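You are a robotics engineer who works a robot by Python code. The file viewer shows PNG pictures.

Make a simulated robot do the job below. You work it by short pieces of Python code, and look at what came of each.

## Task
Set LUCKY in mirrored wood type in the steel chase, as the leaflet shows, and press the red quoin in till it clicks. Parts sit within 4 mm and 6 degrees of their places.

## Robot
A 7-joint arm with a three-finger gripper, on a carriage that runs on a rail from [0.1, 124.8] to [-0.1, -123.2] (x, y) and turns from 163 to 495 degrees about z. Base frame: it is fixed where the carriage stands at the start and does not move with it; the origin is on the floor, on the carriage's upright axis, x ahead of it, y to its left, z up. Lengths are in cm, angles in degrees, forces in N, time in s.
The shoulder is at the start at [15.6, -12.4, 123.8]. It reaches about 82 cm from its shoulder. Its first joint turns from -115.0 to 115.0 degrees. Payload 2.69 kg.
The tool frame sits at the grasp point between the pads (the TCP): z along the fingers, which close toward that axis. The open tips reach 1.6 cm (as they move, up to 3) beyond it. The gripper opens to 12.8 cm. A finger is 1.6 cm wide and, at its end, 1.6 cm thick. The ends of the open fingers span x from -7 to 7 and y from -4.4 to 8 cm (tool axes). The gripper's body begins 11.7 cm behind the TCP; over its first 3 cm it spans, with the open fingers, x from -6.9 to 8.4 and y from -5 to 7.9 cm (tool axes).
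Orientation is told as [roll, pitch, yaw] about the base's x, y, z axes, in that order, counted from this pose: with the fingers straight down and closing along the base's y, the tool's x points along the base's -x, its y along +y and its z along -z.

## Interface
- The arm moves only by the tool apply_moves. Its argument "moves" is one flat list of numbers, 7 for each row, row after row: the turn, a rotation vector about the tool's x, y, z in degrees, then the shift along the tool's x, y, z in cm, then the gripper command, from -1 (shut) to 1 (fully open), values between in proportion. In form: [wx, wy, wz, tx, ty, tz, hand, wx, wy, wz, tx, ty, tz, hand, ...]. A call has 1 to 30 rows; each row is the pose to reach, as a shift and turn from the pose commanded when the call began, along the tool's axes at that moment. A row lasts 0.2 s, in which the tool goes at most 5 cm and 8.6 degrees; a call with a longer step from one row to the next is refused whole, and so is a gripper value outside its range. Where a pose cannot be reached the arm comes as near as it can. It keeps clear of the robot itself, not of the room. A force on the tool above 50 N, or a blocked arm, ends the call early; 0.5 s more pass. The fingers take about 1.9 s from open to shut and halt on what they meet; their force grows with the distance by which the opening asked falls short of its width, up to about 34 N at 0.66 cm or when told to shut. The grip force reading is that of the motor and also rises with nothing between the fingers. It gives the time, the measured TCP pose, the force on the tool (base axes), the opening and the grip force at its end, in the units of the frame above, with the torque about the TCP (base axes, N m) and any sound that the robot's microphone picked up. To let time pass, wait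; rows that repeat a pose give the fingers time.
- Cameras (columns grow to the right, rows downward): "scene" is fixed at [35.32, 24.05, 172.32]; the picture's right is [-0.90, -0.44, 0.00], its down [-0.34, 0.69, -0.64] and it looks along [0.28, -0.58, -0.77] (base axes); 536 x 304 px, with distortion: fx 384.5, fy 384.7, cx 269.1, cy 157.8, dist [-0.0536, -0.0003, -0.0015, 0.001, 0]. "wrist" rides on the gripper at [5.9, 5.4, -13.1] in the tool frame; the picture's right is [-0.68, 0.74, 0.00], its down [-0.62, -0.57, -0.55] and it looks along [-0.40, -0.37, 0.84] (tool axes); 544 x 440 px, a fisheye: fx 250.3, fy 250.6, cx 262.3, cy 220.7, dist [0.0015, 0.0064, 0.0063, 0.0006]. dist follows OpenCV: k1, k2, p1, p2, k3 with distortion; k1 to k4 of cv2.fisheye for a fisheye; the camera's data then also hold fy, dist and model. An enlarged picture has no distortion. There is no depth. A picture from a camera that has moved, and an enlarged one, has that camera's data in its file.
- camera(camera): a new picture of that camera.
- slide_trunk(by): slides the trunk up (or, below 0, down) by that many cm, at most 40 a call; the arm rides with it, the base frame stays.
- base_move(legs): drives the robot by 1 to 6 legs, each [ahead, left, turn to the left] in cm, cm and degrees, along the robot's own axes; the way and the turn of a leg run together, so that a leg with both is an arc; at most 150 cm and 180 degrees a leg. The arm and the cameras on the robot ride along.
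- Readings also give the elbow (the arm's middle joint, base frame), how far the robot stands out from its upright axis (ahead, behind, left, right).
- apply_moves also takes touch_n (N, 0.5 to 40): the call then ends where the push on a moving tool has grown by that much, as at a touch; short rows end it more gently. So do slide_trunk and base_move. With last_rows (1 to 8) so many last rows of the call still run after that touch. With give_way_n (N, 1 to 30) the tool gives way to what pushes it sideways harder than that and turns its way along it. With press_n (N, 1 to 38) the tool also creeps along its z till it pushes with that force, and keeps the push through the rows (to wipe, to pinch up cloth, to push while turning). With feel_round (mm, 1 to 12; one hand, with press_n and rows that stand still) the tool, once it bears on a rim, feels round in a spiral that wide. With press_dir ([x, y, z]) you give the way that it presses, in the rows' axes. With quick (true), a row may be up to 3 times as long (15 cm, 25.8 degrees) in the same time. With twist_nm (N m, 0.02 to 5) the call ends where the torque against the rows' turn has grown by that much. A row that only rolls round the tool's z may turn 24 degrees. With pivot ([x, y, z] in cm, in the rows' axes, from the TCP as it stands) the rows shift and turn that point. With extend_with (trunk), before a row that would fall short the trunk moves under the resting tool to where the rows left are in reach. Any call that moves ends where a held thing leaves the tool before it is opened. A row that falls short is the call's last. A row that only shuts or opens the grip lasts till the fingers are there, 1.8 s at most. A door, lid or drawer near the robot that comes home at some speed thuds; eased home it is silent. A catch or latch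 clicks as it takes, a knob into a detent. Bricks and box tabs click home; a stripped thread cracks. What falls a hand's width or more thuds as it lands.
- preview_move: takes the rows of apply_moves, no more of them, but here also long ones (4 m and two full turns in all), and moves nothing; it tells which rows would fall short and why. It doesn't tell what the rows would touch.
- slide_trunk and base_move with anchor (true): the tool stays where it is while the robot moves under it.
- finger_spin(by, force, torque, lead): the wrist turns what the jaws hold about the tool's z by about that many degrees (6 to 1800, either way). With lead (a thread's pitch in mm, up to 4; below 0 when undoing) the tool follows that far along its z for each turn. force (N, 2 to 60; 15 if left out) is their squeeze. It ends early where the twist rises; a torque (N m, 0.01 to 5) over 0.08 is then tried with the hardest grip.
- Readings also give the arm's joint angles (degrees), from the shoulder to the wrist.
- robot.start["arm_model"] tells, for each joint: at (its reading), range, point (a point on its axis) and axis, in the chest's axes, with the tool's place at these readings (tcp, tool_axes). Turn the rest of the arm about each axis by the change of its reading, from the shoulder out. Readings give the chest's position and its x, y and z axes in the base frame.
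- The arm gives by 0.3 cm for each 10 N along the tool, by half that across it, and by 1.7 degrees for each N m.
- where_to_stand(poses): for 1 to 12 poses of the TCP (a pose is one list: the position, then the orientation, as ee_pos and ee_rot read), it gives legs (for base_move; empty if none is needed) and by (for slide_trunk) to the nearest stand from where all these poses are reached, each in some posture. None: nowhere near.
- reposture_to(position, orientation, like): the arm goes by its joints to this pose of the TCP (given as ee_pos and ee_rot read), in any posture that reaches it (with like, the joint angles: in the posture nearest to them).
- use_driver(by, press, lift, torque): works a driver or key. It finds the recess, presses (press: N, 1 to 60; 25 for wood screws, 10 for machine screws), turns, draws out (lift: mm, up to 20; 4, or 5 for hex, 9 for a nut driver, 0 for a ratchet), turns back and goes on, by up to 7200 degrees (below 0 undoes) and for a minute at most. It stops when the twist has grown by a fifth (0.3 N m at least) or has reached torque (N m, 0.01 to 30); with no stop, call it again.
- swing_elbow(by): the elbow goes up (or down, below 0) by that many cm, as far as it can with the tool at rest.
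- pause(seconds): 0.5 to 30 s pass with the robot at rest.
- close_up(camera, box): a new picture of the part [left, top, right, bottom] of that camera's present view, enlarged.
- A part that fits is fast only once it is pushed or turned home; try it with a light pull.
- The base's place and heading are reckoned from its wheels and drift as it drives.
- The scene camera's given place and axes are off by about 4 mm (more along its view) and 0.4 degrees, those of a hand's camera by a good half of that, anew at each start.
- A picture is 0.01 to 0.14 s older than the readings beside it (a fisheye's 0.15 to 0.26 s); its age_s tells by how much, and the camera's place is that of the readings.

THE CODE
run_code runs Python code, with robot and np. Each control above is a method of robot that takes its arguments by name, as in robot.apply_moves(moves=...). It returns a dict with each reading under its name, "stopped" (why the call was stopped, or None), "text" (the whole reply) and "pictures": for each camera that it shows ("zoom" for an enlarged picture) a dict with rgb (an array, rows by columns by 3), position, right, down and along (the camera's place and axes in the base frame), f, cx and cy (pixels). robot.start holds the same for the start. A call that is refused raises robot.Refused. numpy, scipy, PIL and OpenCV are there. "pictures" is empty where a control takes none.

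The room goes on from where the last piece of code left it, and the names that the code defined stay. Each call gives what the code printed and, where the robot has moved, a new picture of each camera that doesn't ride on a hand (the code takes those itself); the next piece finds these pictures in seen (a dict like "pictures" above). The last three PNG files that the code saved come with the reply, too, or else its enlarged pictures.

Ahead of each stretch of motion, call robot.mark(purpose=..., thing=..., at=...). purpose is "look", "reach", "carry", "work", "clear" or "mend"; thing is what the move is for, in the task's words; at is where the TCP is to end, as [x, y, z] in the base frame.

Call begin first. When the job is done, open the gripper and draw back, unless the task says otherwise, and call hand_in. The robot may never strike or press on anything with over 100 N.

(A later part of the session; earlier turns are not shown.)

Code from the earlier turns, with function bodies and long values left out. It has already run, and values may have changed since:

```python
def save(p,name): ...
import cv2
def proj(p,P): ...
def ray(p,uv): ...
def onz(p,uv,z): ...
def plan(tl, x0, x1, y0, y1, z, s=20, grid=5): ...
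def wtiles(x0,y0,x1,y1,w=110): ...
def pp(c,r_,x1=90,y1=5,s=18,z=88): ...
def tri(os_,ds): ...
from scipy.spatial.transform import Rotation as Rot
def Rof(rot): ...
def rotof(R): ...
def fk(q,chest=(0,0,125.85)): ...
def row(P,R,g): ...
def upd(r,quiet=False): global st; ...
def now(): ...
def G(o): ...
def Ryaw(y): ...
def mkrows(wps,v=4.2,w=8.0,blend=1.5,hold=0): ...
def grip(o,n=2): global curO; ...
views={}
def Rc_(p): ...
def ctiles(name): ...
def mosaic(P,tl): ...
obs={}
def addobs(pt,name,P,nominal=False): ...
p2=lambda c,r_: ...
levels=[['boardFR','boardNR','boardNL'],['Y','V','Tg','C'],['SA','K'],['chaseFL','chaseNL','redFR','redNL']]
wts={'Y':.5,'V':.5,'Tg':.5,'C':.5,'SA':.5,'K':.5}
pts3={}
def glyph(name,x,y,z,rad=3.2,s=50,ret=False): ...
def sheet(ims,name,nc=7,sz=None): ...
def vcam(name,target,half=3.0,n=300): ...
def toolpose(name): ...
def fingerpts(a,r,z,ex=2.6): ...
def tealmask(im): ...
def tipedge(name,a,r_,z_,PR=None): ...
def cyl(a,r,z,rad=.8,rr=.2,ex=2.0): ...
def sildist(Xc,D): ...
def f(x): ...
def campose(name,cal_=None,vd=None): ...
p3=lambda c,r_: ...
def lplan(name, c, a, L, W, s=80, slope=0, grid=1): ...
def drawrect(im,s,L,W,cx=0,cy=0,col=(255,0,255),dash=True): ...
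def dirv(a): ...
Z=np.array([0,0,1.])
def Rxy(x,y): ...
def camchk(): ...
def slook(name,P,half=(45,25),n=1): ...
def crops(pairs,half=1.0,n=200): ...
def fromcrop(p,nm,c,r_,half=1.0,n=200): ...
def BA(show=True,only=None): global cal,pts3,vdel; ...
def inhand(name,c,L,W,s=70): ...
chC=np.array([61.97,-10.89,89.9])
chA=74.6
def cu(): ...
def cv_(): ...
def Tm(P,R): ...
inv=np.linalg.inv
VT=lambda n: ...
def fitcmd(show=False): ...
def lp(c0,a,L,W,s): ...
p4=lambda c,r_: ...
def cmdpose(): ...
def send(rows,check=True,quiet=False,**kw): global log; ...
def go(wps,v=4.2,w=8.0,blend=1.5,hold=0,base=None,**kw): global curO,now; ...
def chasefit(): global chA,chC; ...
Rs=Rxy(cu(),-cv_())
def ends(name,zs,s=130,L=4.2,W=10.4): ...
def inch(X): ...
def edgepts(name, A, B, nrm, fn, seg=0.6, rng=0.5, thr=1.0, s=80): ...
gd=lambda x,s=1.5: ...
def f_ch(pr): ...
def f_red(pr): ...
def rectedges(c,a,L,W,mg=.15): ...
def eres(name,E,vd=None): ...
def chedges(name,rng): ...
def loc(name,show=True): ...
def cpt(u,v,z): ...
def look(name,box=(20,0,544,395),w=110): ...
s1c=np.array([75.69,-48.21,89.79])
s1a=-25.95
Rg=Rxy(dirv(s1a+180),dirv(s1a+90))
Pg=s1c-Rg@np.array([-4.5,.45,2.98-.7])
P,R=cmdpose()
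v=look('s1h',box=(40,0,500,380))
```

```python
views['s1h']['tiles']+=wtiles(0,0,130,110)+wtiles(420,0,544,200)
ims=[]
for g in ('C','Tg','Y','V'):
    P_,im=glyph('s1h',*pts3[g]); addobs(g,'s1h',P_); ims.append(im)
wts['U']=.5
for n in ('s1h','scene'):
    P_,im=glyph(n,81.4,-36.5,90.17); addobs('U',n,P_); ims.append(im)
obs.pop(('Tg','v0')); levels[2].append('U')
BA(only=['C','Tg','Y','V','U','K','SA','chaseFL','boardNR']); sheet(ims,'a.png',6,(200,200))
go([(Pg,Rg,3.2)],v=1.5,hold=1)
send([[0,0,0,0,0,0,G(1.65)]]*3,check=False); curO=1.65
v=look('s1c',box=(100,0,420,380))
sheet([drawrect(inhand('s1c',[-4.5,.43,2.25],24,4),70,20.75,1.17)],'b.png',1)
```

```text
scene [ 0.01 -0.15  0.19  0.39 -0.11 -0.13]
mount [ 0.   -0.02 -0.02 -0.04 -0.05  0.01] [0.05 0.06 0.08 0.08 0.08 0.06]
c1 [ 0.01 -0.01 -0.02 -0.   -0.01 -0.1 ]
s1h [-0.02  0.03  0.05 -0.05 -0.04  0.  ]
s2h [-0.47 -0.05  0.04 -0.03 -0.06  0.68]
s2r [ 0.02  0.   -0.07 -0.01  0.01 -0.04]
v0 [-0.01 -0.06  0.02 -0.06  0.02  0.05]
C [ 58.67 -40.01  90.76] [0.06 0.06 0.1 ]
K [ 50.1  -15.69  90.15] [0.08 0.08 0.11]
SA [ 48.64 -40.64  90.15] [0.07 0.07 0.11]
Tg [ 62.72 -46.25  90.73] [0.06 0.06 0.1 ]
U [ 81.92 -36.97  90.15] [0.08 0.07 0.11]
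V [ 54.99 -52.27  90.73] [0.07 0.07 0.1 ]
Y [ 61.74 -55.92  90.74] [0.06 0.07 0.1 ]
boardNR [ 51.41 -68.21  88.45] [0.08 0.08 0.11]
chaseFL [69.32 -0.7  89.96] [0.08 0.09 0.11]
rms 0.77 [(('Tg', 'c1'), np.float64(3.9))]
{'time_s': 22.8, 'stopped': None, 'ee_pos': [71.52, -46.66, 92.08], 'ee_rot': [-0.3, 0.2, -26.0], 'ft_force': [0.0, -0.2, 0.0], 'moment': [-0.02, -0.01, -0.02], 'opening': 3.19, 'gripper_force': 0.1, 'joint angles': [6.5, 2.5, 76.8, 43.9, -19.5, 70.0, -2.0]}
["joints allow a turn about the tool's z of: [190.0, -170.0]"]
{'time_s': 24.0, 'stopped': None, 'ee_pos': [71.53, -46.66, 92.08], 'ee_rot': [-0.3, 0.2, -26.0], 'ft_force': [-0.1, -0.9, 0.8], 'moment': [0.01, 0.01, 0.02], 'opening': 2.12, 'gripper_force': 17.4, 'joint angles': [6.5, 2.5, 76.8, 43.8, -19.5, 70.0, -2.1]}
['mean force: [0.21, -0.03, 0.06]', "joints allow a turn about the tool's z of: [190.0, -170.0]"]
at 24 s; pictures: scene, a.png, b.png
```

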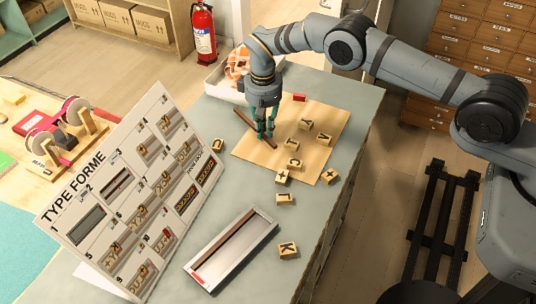

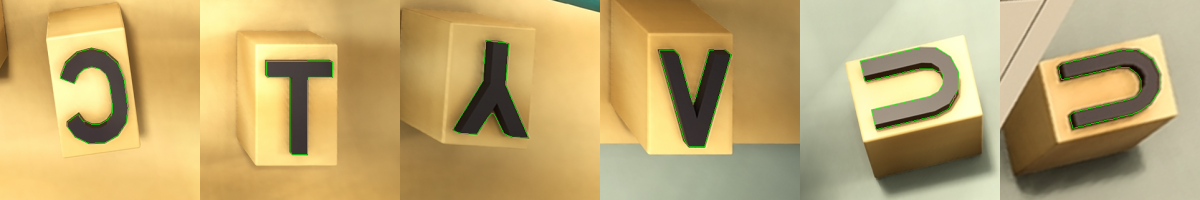

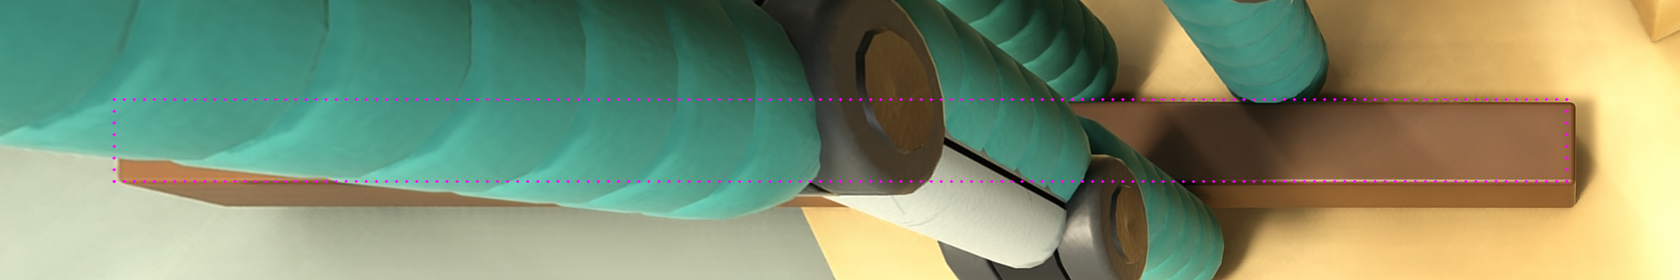

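```python
Pt=cpt(4.37,2.52+.44,3.95)
robot.mark(purpose='carry',thing='second wooden strip',at=list(cpt(4.37,3.08,3.1)))
P,R=cmdpose()
go([(P+4.5*Z,R,None),([67,-36,97.5],Ryaw(-41),None),(Pt+[0,-1,2.8],Rs,None),(Pt,Rs,None)],v=3.8,w=7.5,blend=.8,hold=3)
v=look('d1',box=(40,0,470,380)); P,R=loc('d1'); print([inch(P+R@[x,-.14,3.5]) for x in (-14.74,6.01)])
slook('scene5',[chC+cu()*x for x in (-10,0,10)])
sheet([i[:600] for i in ends('d1',0,100)+ends('scene5',0,100)],'a.png',4)
sheet([drawrect(inhand('d1',[-4.5,.43,2.25],24,4),70,20.75,1.17)],'b.png',1)
```

```text
{'time_s': 27.9, 'stopped': None, 'ee_pos': [60.31, -5.7, 93.93], 'ee_rot': [-0.1, 0.1, -104.9], 'ft_force': [-0.4, -0.2, -1.4], 'moment': [0.01, 0.02, 0.03], 'opening': 2.12, 'gripper_force': 17.6, 'joint angles': [-34.9, 6.8, 64.7, 67.7, -14.6, 55.7, 118.2]}
['mean force: [0.19, 0.05, -0.54]', "joints allow a turn about the tool's z of: [60.0, -290.0]"]
loc d1 [-0.06 -0.06 -0.09  0.01 -0.   -0.04] cmd [-0.05 -0.09  0.02 -0.14 -0.03 -0.13] [(7, 0.002, 0.006), (9, 0.001, 0.003), (38, 0.001, 0.01), (6, -0.002, 0.001), (6, -0.002, 0.002), (1, -0.02, 0.0), (1, 0.006, 0.0)] tcp [4.394 2.984 3.849] [-1.0000e-01  1.1000e-01 -1.0494e+02]
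[array([-10.339,   3.1  ,   0.322]), array([10.41 ,  3.142,  0.361])]
at 28 s; pictures: scene, a.png, b.png
```

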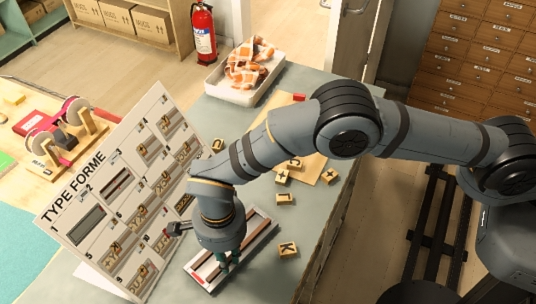

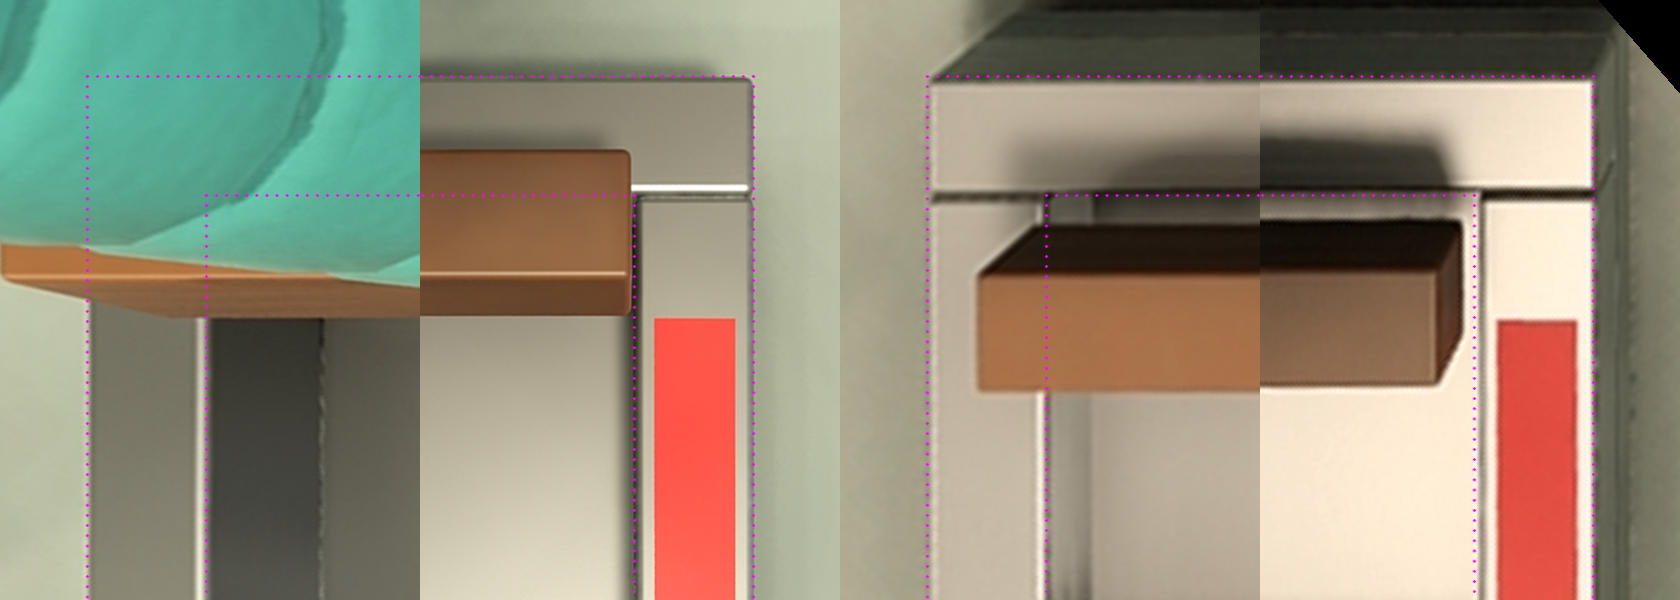

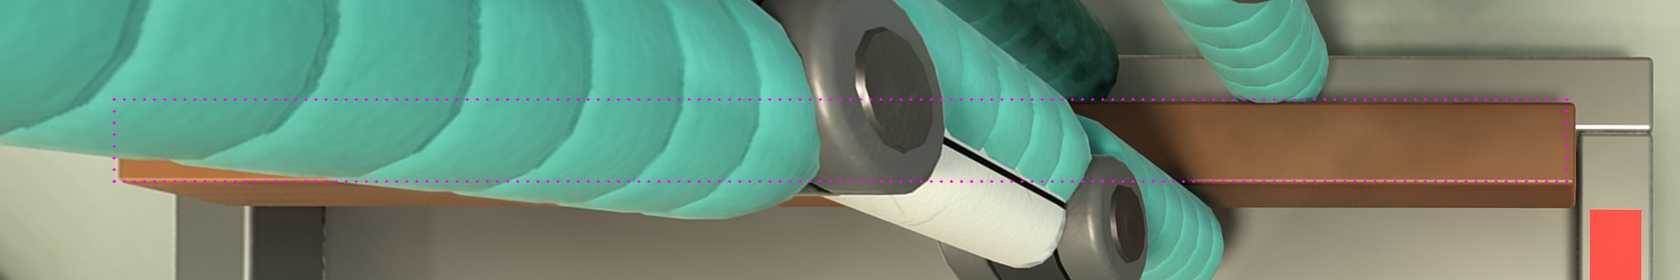

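```python
go([(cpt(4.365,2.99,3.55),Rs,None),(cpt(4.365,3.02,3.28),Rs,None),(cpt(4.365,3.15,3.1),Rs,None)],v=.3,blend=0,hold=3,base=toolpose('d1'),touch_n=4)
v=look('d2',box=(40,0,470,380)); P,R=loc('d2'); print([inch(P+R@[x,-.14,3.5]) for x in (-14.74,6.01)])
slook('scene5',[chC+cu()*x for x in (-10,0,10)])
sheet([i[:500] for i in ends('d2',0,100)+ends('scene5',0,100)],'a.png',4)
```

```text
{'time_s': 29.7, 'stopped': None, 'ee_pos': [60.15, -5.67, 93.33], 'ee_rot': [0.4, -0.4, -104.9], 'ft_force': [1.9, 1.1, 1.8], 'moment': [-0.14, -0.03, 0.05], 'opening': 2.12, 'gripper_force': 17.8, 'joint angles': [-35.4, 6.9, 65.2, 68.0, -15.3, 54.7, 119.5]}
['mean force: [1.86, 1.69, 1.48]', "joints allow a turn about the tool's z of: [60.0, -290.0]"]
loc d2 [-0.02 -0.1   0.    0.03  0.17  0.02] cmd [-0.03 -0.08 -0.12  0.3   0.28 -0.25] [(7, -0.0, 0.003), (9, 0.002, 0.004), (38, 0.001, 0.01), (6, -0.002, 0.002), (6, -0.002, 0.001), (1, -0.024, 0.0), (1, 0.011, 0.0)] tcp [4.349 3.101 3.337] [   0.22   -0.41 -104.88]
[array([-10.416,   3.183,  -0.057]), array([10.334,  3.246, -0.207])]
at 30 s; pictures: scene, a.png
```

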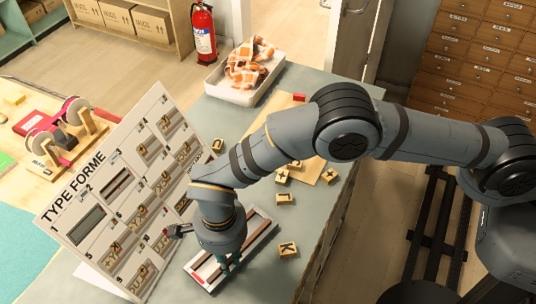

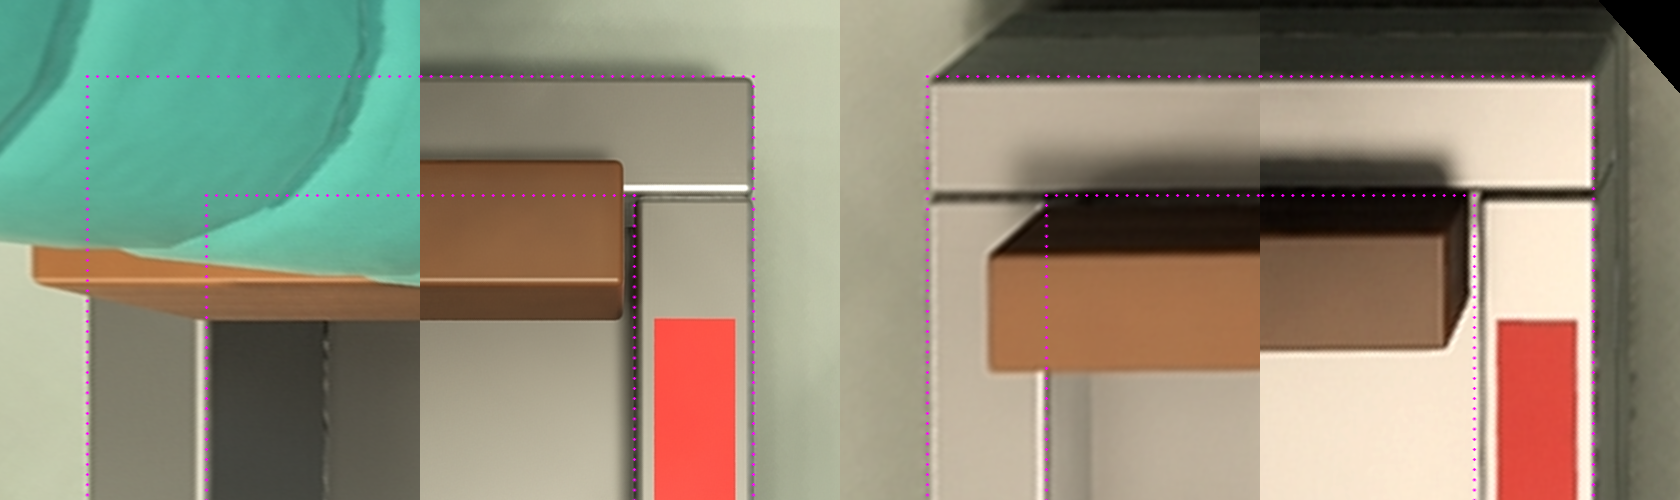

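```python
send([[0,0,0,0.08,0,0,G(1.65)]]*4,check=False)
v=look('d2',box=(40,0,470,380)); P,R=loc('d2'); print([inch(P+R@[x,-.14,3.5]) for x in (-14.74,6.01)])
slook('scene5',[chC+cu()*x for x in (-10,0,10)])
sheet([i[:500] for i in ends('d2',0,100)+ends('scene5',0,100)],'a.png',4)
```

```text
{'time_s': 30.6, 'stopped': None, 'ee_pos': [60.14, -5.67, 93.32], 'ee_rot': [0.4, -0.4, -104.9], 'ft_force': [2.3, 1.7, 0.9], 'moment': [-0.13, 0.0, 0.01], 'opening': 2.12, 'gripper_force': 17.7, 'joint angles': [-35.4, 6.9, 65.2, 68.0, -15.2, 54.6, 119.5]}
['mean force: [1.94, 1.72, 1.72]', "joints allow a turn about the tool's z of: [60.0, -290.0]"]
loc d2 [-0.02 -0.1  -0.01  0.03  0.17 -0.01] cmd [ 0.   -0.01 -0.1   0.26  0.28 -0.22] [(8, -0.003, 0.006), (9, 0.004, 0.004), (38, 0.004, 0.011), (6, -0.002, 0.002), (6, -0.002, 0.001), (1, -0.024, 0.0), (1, 0.011, 0.0)] tcp [4.345 3.105 3.312] [   0.23   -0.41 -104.91]
[array([-10.421,   3.193,  -0.082]), array([10.329,  3.246, -0.231])]
at 31 s; pictures: scene, a.png
```

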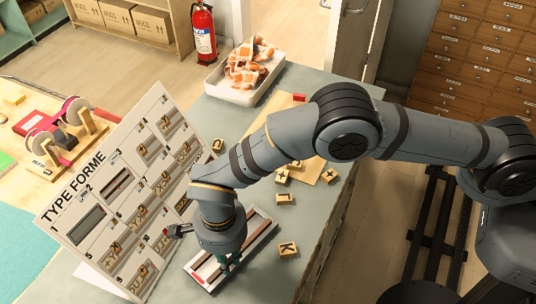

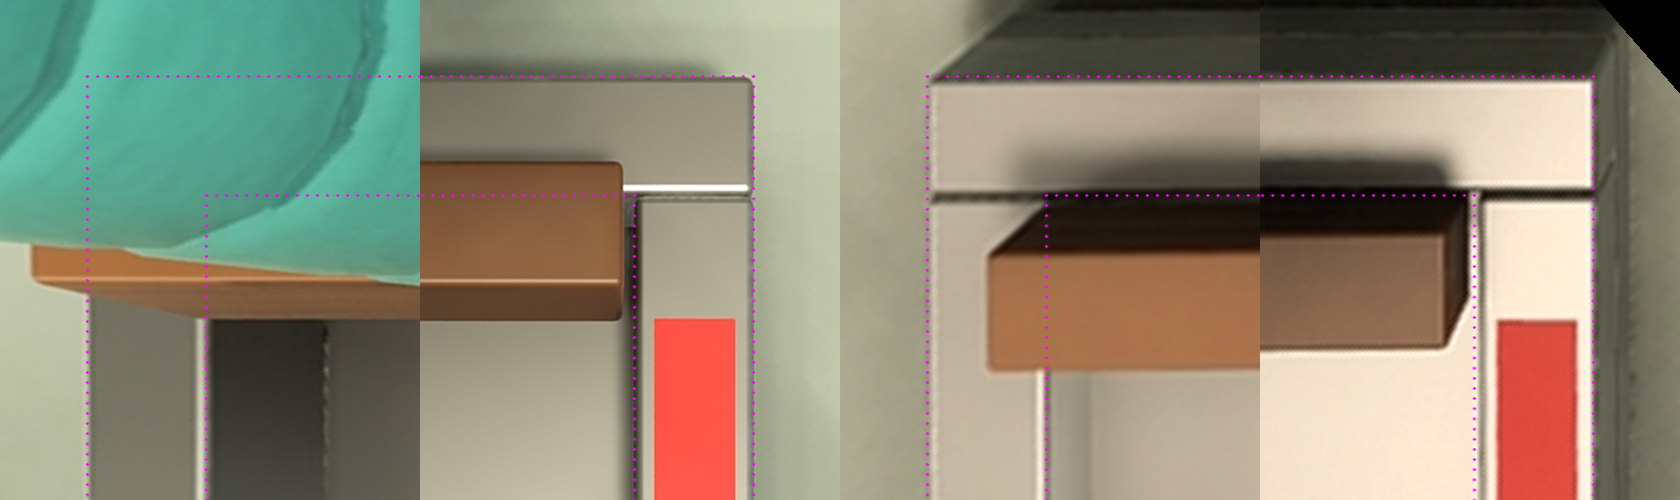

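```python
send([[0,0,0,0.12,0,0,G(1.65)]]*4,check=False)
v=look('d2',box=(40,0,470,380)); P,R=loc('d2'); print([inch(P+R@[x,-.14,3.5]) for x in (-14.74,6.01)])
slook('scene5',[chC+cu()*x for x in (-10,0,10)])
sheet([i[:500] for i in ends('d2',0,100)+ends('scene5',0,100)],'a.png',4)
```

```text
{'time_s': 31.5, 'stopped': None, 'ee_pos': [60.18, -5.65, 93.17], 'ee_rot': [0.3, -0.2, -105.1], 'ft_force': [1.8, -0.4, -0.2], 'moment': [0.0, -0.09, -0.03], 'opening': 2.12, 'gripper_force': 17.4, 'joint angles': [-35.4, 6.9, 65.4, 67.7, -15.1, 54.7, 119.6]}
['mean force: [1.29, -0.5, 0.28]', "joints allow a turn about the tool's z of: [60.0, -290.0]"]
loc d2 [-0.07 -0.06  0.07 -0.2   0.11  0.03] cmd [ 0.01  0.07  0.04  0.03  0.21 -0.02] [(8, -0.001, 0.01), (9, 0.002, 0.003), (38, 0.003, 0.01), (6, -0.002, 0.001), (6, -0.002, 0.001), (1, -0.021, 0.0), (1, 0.01, 0.0)] tcp [4.398 3.128 3.249] [   0.25   -0.42 -105.07]
[array([-10.367,   3.258,  -0.144]), array([10.382,  3.251, -0.296])]
at 32 s; pictures: scene, a.png
```

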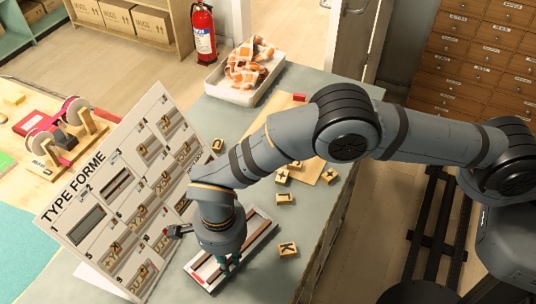

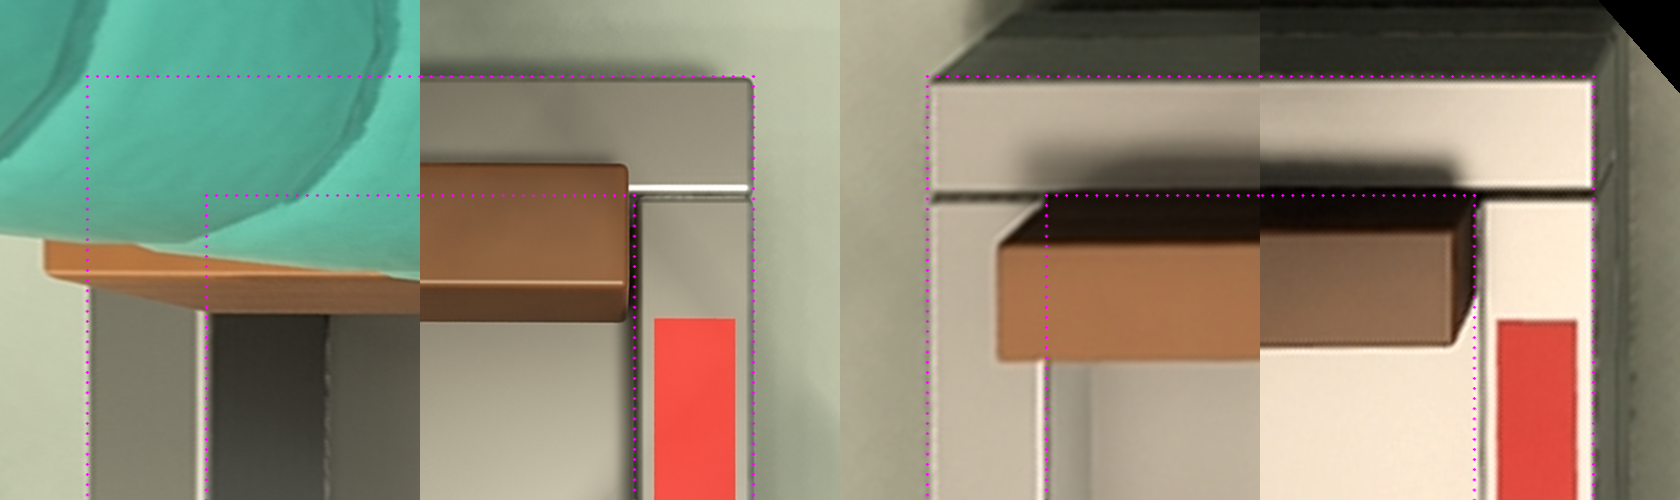

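```python
robot.mark(purpose='clear',thing='second wooden strip',at=list(now()[0]))
send([[0,0,0,-.02,0,.14,G(1.65)]]+[[0,0,0,-.02,0,.14,G(2.6)]]*4,check=False); curO=2.6
v=look('d3'); P,R=loc('d3')
slook('scene5',[chC+cu()*x for x in (-10,0,10)])
sheet(ends('d3',0.1,100)+ends('scene5',0.1,100),'a.png',4)
blocks={'SA':[48.64,-40.64,90.06,67],'Y':[62.1,-55.95,90.66,176],'K':[50.1,-15.5,90.06,37],'C':[58.65,-39.85,90.66,8],'U':[81.9,-36.85,90.06,101],'L':[56.7,-28.3,90.06,30],'SB':[60,-34.7,90.06,98],'T':[62.2,-46.25,90.66,0],'Q':[68.6,-66.3,90.66,13]}
def showblock(b,names,s=60):
    x,y,z,a=blocks[b]; out=[]
    for n in names:
        im=drawrect(lplan(n,[x,y,z],a-90,4.6,5.6,s),s,1.6 if b=='Q' else 2.7,4.0); cv2.putText(im,b+' '+n,(2,12),0,.45,(0,0,255),1); out.append(im)
    return out
sheet(sum([showblock(b,n) for b,n in (('SA',['scene','v0']),('Y',['scene','s2h']),('K',['scene','v0']),('C',['scene','s1h']),('U',['scene','s1h']),('T',['scene','s1h']),('L',['scene']),('SB',['scene']),('Q',['scene','s2r']))],[]),'b.png',6)
```

```text
{'time_s': 32.8, 'stopped': None, 'ee_pos': [60.09, -5.57, 93.02], 'ee_rot': [0.3, -0.2, -105.1], 'ft_force': [-0.2, 0.6, -0.1], 'moment': [0.01, -0.01, -0.03], 'opening': 2.56, 'gripper_force': 0.0, 'joint angles': [-35.4, 6.9, 65.5, 67.7, -15.0, 54.5, 119.6]}
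['mean force: [-0.41, 0.14, 0.08]', "joints allow a turn about the tool's z of: [60.0, -290.0]"]
loc d3 [-0.03 -0.07  0.08 -0.05  0.13  0.04] cmd [ 0.07 -0.03  0.04  0.01  0.18 -0.01] [(9, 0.0, 0.008), (9, 0.002, 0.004), (38, 0.003, 0.011), (6, -0.002, 0.002), (6, -0.001, 0.001), (1, -0.022, 0.0), (1, 0.01, 0.0)] tcp [4.454 3.196 3.108] [   0.19   -0.28 -105.06]
at 33 s; pictures: scene, a.png, b.png
```

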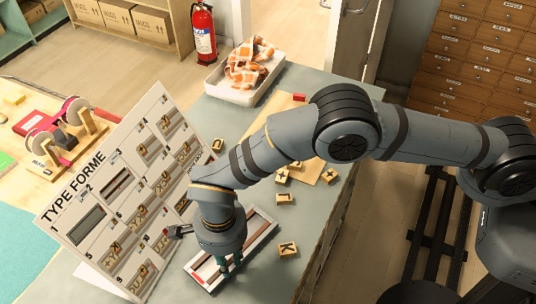

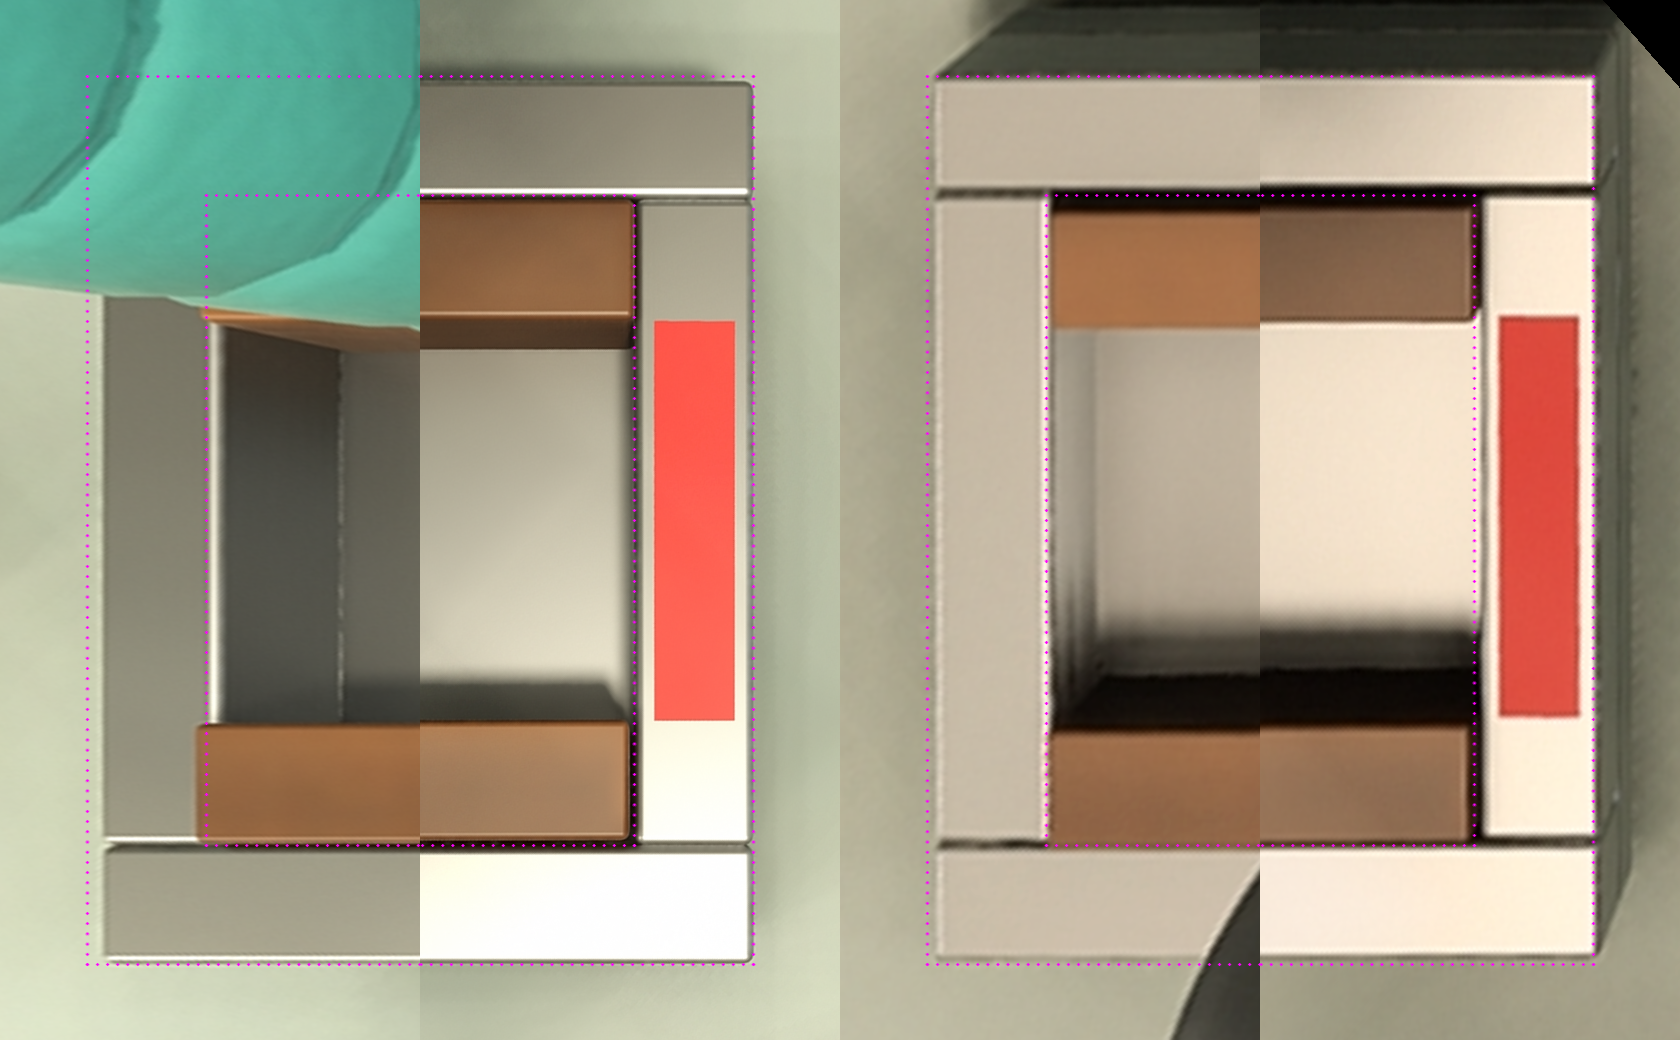

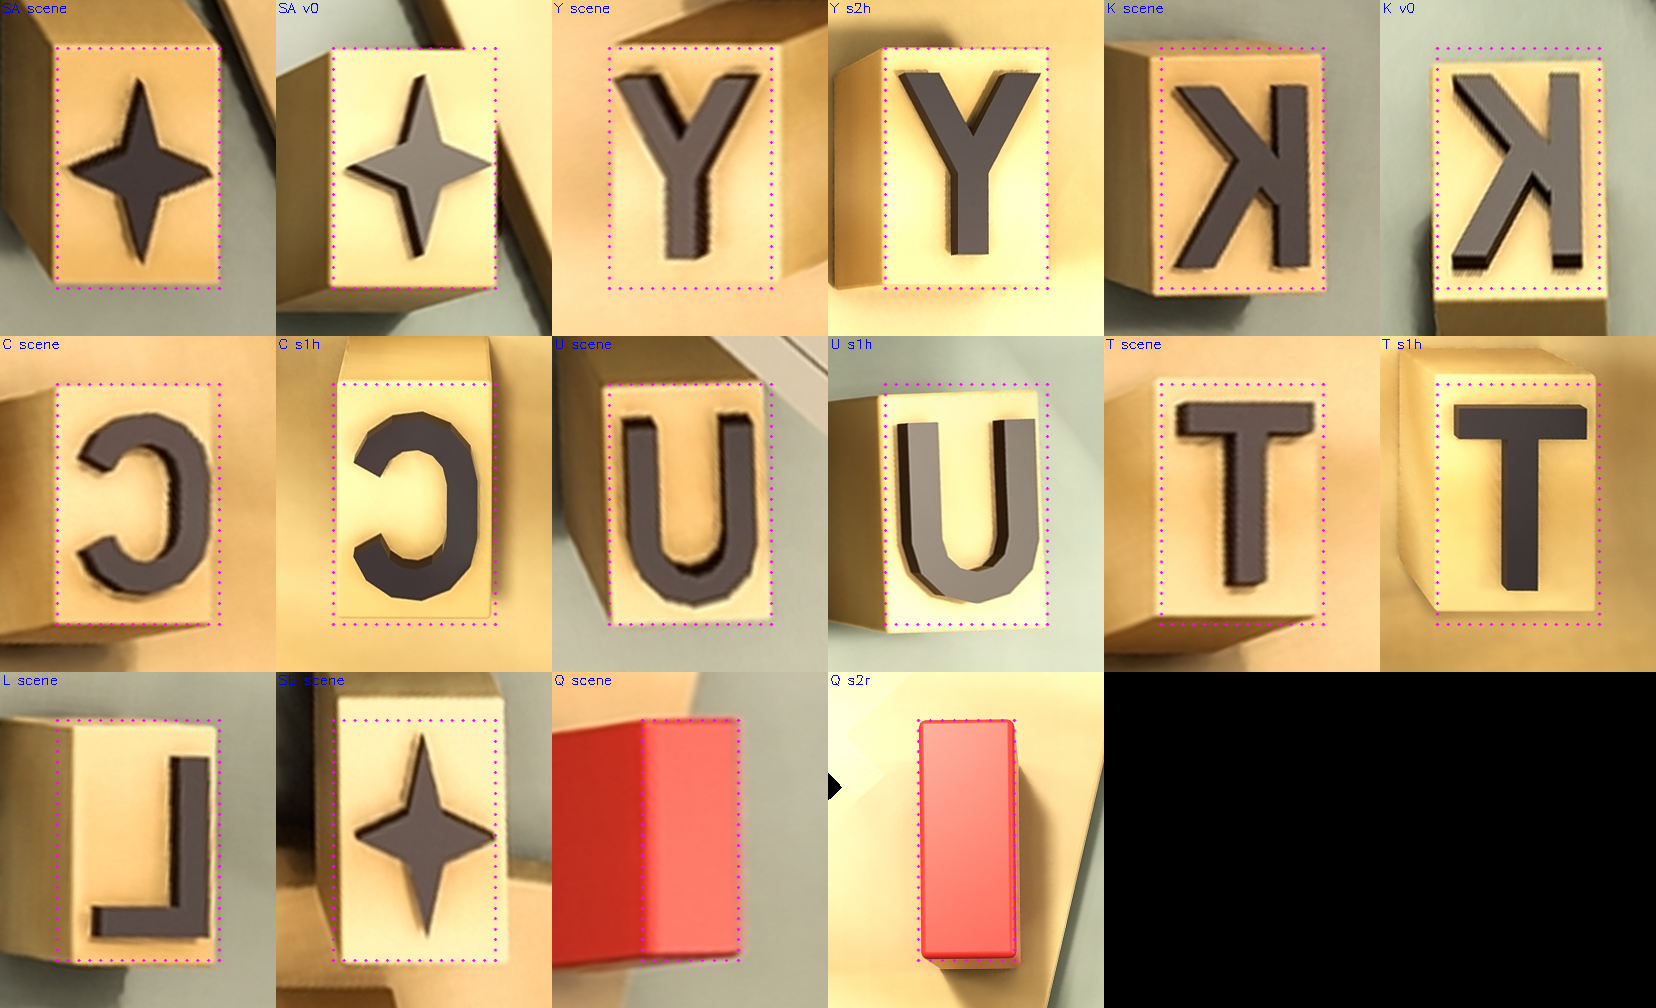

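```python
blocks.update({'K':[49.98,-15.52,90.06,37.5],'C':[58.7,-39.83,90.66,8],'U':[81.82,-36.93,90.06,102],'L':[56.66,-28.4,90.06,29.5],'T':[62.37,-46.17,90.66,0]})
BW={'SA':2.77,'SB':2.77,'Y':2.77,'K':2.85,'C':2.6,'U':2.67,'L':2.37,'Q':1.57,'T':2.65}; BL=3.98
def Rblock(a,tilt=0,roll=0):
    # tool x = letter's up, tool y = toward quoin; tilt leans the hand away from the third finger
    return Rxy(dirv(a),dirv(a-90))@Rot.from_rotvec([0,np.radians(roll),0]).as_matrix()@Rot.from_rotvec([-np.radians(tilt),0,0]).as_matrix()
def grasppose(b,tilt=0,ov=.68):
    x,y,z,a=blocks[b]; R=Rblock(a,tilt)
    return np.array([x,y,z])-R@np.array([0,-1.615,3.02-ov]),R
Pg,Rg=grasppose('SA'); print(Pg,rotof(Rg))
robot.mark(purpose='reach',thing='first star',at=list(Pg))
P,R=cmdpose()
go([(P+4*Z,R,3.5),(Pg+[.5,2,4.5],Rg,5.9),(Pg+2.0*Z,Rg,5.9)],blend=.8,hold=3)
v=look('SAh',box=(60,0,480,340))
ims=[]
for g in ('SA','C'):
    P_,im=glyph('SAh',*pts3[g]); addobs(g,'SAh',P_); ims.append(im)
save(v['full'],'b.png'); sheet(showblock('SA',['SAh'],100)+showblock('SB',['SAh'],100)+ims,'a.png',4)
```

```text
[ 50.12661534 -41.27103077  92.4       ] [   0.    0. -113.]
{'time_s': 35.9, 'stopped': None, 'ee_pos': [50.06, -41.32, 94.38], 'ee_rot': [0.0, 0.2, -112.8], 'ft_force': [0.6, -0.3, -0.4], 'moment': [-0.04, -0.01, -0.04], 'opening': 5.8, 'gripper_force': 0.1, 'joint angles': [-14.5, 30.7, 42.6, 126.4, -2.1, 12.7, 92.5]}
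['mean force: [0.24, -0.32, -0.37]', "joints allow a turn about the tool's z of: [90.0, -290.0]"]
at 36 s; pictures: scene, b.png, a.png
```

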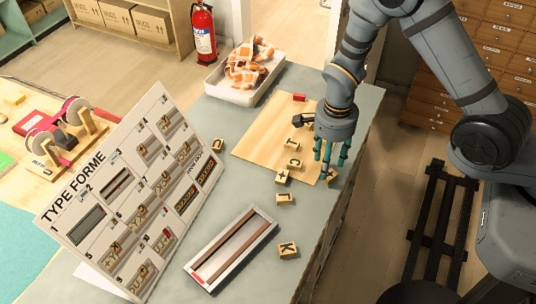

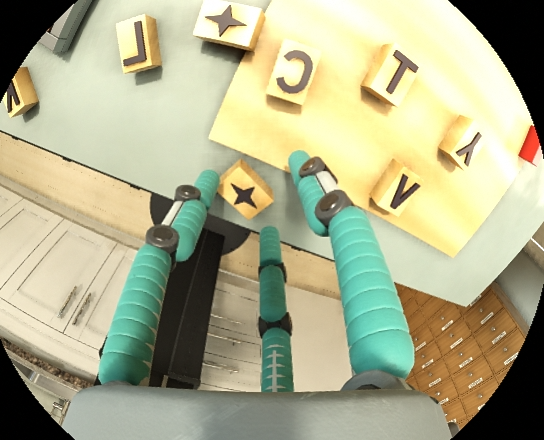

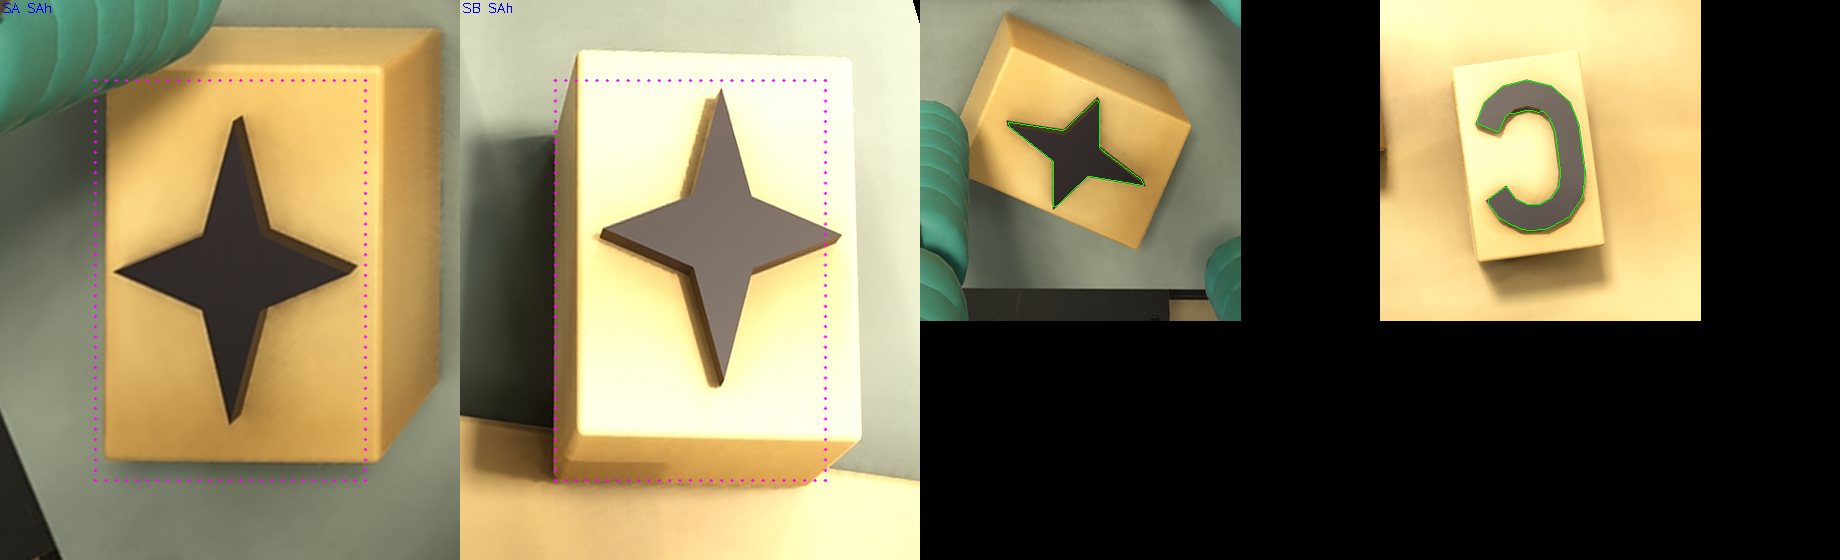

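```python
views['SAh']['tiles']+=wtiles(0,0,130,140)+wtiles(420,60,544,220)
ims=[]
for g in ('Tg','V','Y'):
    P_,im=glyph('SAh',*pts3[g]); addobs(g,'SAh',P_); ims.append(im)
wts['L']=.5; levels[2].append('L')
for n in ('SAh','scene'):
    P_,im=glyph(n,56.5,-29,90.15); addobs('L',n,P_); ims.append(im)
obs.pop(('Tg','c1'))
q=lp([60,-34.7,90.06],8,4.6,5.6,100); q2=lp([60,-34.7,90.06],8,4.6,5.6,60)
for p,a,b in [('sb1',(578-460,50),(339-276,696-672)),('sb2',(852-460,57),(504-276,698-672)),('sb3',(862-460,439),(508-276,961-672)),('sb4',(578-460,433),(341-276,962-672))]:
    addobs(p,'SAh',q(*a)); addobs(p,'scene',q2(*b))
q=lp([48.64,-40.64,90.06],-23,4.6,5.6,100); q2=lp([48.64,-40.64,90.06],-23,4.6,5.6,60)
for p,a,b in [('sa2',(382,67),(222,46)),('sa3',(380,462),(220,285)),('sa4',(105,459),(55,283))]:
    addobs(p,'SAh',q(*a)); addobs(p,'scene',q2(*b))
BA(only=['C','Tg','Y','V','U','K','SA','L','chaseFL','boardNR','sb1','sb2','sb3','sb4','sa2','sa3','sa4','qFR']); sheet(ims,'a.png',6,(200,200))
sheet(sum([showblock(b,['SAh'],70) for b in ('SA','L','C','T','Y')],[]),'b.png',5)
```

```text
scene [ 0.07 -0.01  0.28  0.47 -0.15 -0.09]
mount [ 0.03 -0.01 -0.01 -0.05 -0.1   0.  ] [0.05 0.05 0.08 0.08 0.08 0.06]
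SAh [-0.04 -0.02  0.    0.05  0.1   0.01]
c1 [ 0.01 -0.02 -0.02 -0.03 -0.03 -0.11]
s1h [-0.    0.02  0.04 -0.02  0.05 -0.05]
s2h [-0.44 -0.06  0.06  0.06 -0.06  0.72]
s2r [ 0.04  0.01 -0.06 -0.   -0.01 -0.02]
v0 [-0.02 -0.01  0.03 -0.06  0.    0.03]
C [ 58.69 -40.02  90.76] [0.05 0.05 0.1 ]
K [ 50.12 -15.7   90.15] [0.07 0.07 0.1 ]
L [ 56.61 -29.    90.15] [0.06 0.06 0.1 ]
SA [ 48.66 -40.62  90.15] [0.06 0.06 0.1 ]
Tg [ 62.77 -46.24  90.77] [0.05 0.06 0.1 ]
U [ 81.93 -37.    90.15] [0.07 0.06 0.1 ]
V [ 54.98 -52.26  90.74] [0.06 0.06 0.1 ]
Y [ 61.76 -55.92  90.75] [0.06 0.06 0.1 ]
boardNR [ 51.42 -68.22  88.45] [0.08 0.07 0.11]
chaseFL [69.32 -0.74 89.98] [0.07 0.08 0.11]
qFR [ 70.73 -66.66  90.68] [0.07 0.07 0.13]
sa2 [ 50.75 -39.33  90.04] [0.07 0.06 0.13]
sa3 [ 49.18 -42.97  90.01] [0.07 0.07 0.14]
sa4 [ 46.65 -41.87  90.02] [0.08 0.07 0.13]
sb1 [ 58.45 -32.58  89.95] [0.06 0.06 0.12]
sb2 [ 61.2  -32.25  89.92] [0.06 0.06 0.13]
sb3 [ 61.68 -36.13  90.55] [0.06 0.06 0.14]
sb4 [ 58.93 -36.47  90.63] [0.06 0.06 0.14]
rms 0.67 []
at 36 s; pictures: a.png, b.png
```

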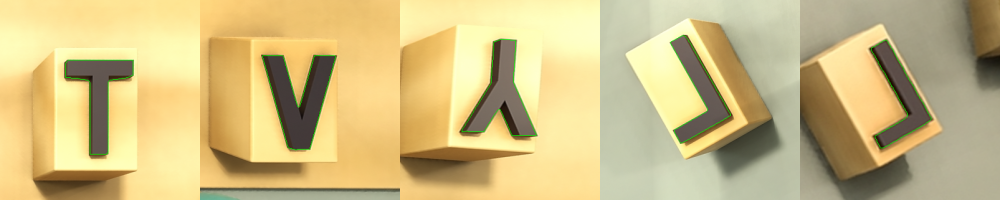

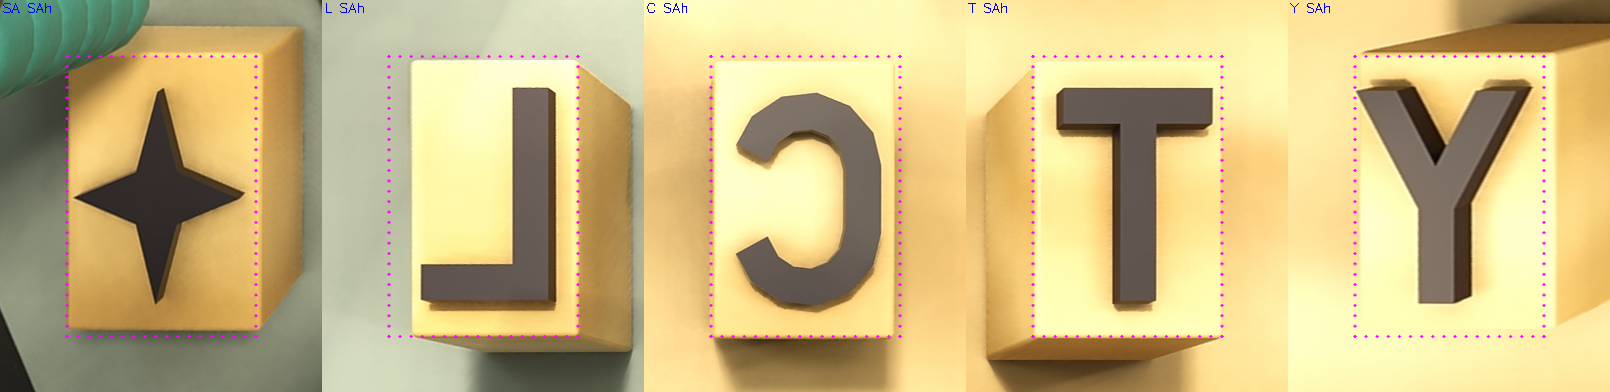

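```python
blocks['SA']=[48.70,-40.60,90.04,66.7]; blocks['L']=[56.72,-28.55,90.04,29.5]; blocks['C']=[58.67,-39.83,90.64,8]; blocks['Y']=[62.08,-55.9,90.64,176]; blocks['K'][2]=90.04; blocks['U'][2]=90.04
Pg,Rg=grasppose('SA')
go([(Pg,Rg,5.7)],v=1.5,hold=1,base=toolpose('SAh'),quiet=True)
send([[0,0,0,0,0,0,G(4.4)]]*3,check=False); curO=4.4
v=look('SAc',box=(170,110,340,290))
def handview(name,b,z=2.34,s=100): return drawrect(inhand(name,[0,-1.615,z],8,6,s),s,BL,BW[b])
sheet([handview('SAc','SA'),v['full']['rgb']],'a.png',2)
```

```text
{'time_s': 38.2, 'stopped': None, 'ee_pos': [50.28, -41.2, 92.22], 'ee_rot': [0.2, -0.2, -113.3], 'ft_force': [-0.6, 0.3, -0.7], 'moment': [0.0, 0.01, -0.03], 'opening': 4.72, 'gripper_force': 9.9, 'joint angles': [-15.5, 31.5, 46.9, 124.9, -3.7, 9.2, 96.5]}
['mean force: [0.08, 0.19, 0.44]', "joints allow a turn about the tool's z of: [80.0, -290.0]"]
at 38 s; pictures: scene, a.png
```

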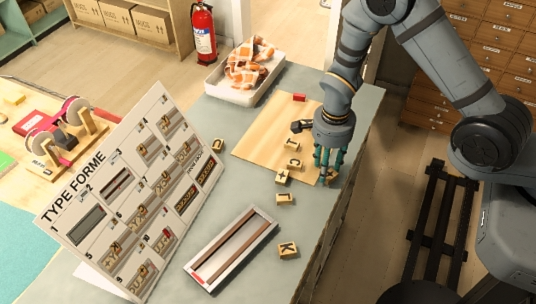

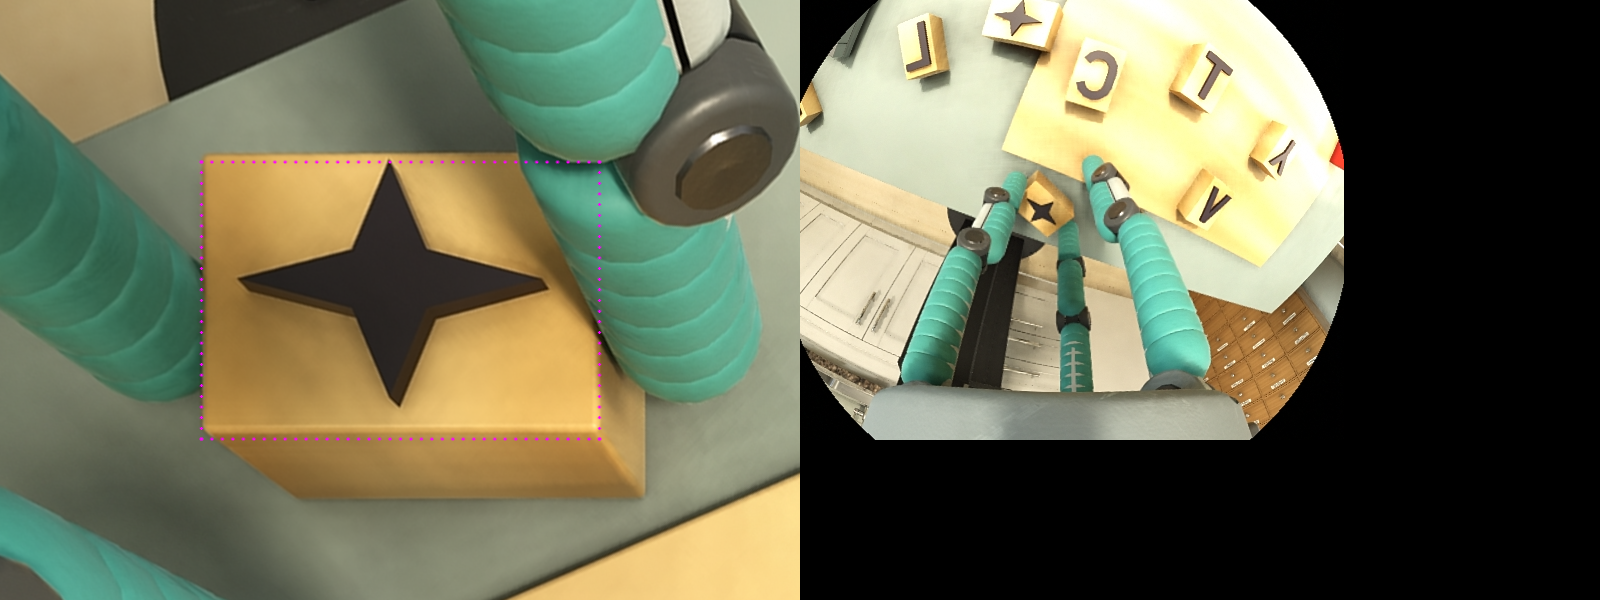

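```python
BH=2.2
def boxpts(b): return np.array([[x*BL/2,y*BW[b]/2,-z*BH] for x in (-1,1) for y in (-1,1) for z in (0,1)])
def Tb_in(x,y,ztop,yaw=0,tilt=0):
    R=Rot.from_rotvec([np.radians(tilt),0,0]).as_matrix()@Rot.from_rotvec([0,0,np.radians(yaw)]).as_matrix()
    return Tm(np.array([x,y,ztop])+R@[0,0,BH],R)
Ttb=Tb_in(0.02,-1.66,2.27)
def place(u,v,z,roll=0):
    # pose of the tool so that the block's near bottom edge is at (u, v+BL/2, z) in the chase
    Rb=Rblock(chA+90,0,roll); Pb=cpt(u,v+BL/2,z)-Rb@[BL/2,0,0]; T=Tm(Pb,Rb)@inv(Ttb); return T[:3,3],T[:3,:3]
def wire(name,b,T=None,half=3.6,n=560,cam=None):
    P,R=toolpose(name); T=Tm(P,R)@(Ttb if T is None else T); X=boxpts(b)@T[:3,:3].T+T[:3,3]
    c=vcam(cam or name,X.mean(0),half,n); im=c['rgb'].copy(); uv=proj(c,X)
    for i in range(8):
        for j in range(i):
            if bin(i^j).count('1')==1:
                for t in np.linspace(0,1,16): cv2.circle(im,tuple(((uv[i]*t+uv[j]*(1-t))*16).astype(int)),14,(255,0,255),-1,cv2.LINE_AA,4)
    return im
UN={'SA':-8.99,'Y':-6.15,'K':-3.28,'C':-0.5,'U':2.19,'L':4.76,'SB':7.38,'Q':9.62}
Ph,Rh=place(UN['SA']+.35,-.2,.65,-5.5)
robot.mark(purpose='carry',thing='first star',at=list(place(UN['SA'],0,-1.15)[0]))
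P,R=cmdpose()
go([(P+4*Z,R,None),(Ph+[-.5,-1,3],Rh,None),(Ph,Rh,None)],v=3.5,blend=.8,hold=3)
v=look('SAp',box=(40,0,520,340)); P,R=loc('SAp')
def report(name,b):
    T=Tm(*toolpose(name))@Ttb; X=boxpts(b)@T[:3,:3].T+T[:3,3]; print('bottom corners',[list(map(float,inch(x))) for x in X[::2]])
report('SAp','SA')
slook('scene5',[cpt(UN['SA'],0,1)])
sheet([wire('SAc','SA'),wire('SAp','SA'),wire('SAp','SA',cam='scene5')],'a.png',3); save(v['full'],'b.png')
```

```text
{'time_s': 42.1, 'stopped': None, 'ee_pos': [59.98, -17.52, 95.28], 'ee_rot': [0.1, -5.2, -15.2], 'ft_force': [-0.2, 0.0, 0.0], 'moment': [-0.01, -0.03, 0.01], 'opening': 4.72, 'gripper_force': 9.9, 'joint angles': [-21.3, 0.0, 50.7, 97.9, -15.0, 31.7, 34.6]}
['mean force: [0.11, 0.18, -0.69]', "joints allow a turn about the tool's z of: [150.0, -210.0]"]
loc SAp [-0.12  0.16 -0.25 -0.57 -1.85  0.06] cmd [-0.02  0.04  0.01 -0.17 -0.26  0.13] [(6, 0.024, 0.056), (38, 0.0, 0.01), (27, 0.001, 0.008), (6, -0.0, 0.026), (6, -0.011, 0.026), (1, -0.019, 0.0), (1, 0.005, 0.0)] tcp [-6.913  0.348  5.037] [  0.04  -7.13 -15.13]
bottom corners [[-9.958, -2.159, 0.844], [-7.188, -2.162, 0.846], [-9.953, 1.791, 0.35], [-7.183, 1.787, 0.351]]
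at 42 s; pictures: scene, a.png, b.png
```

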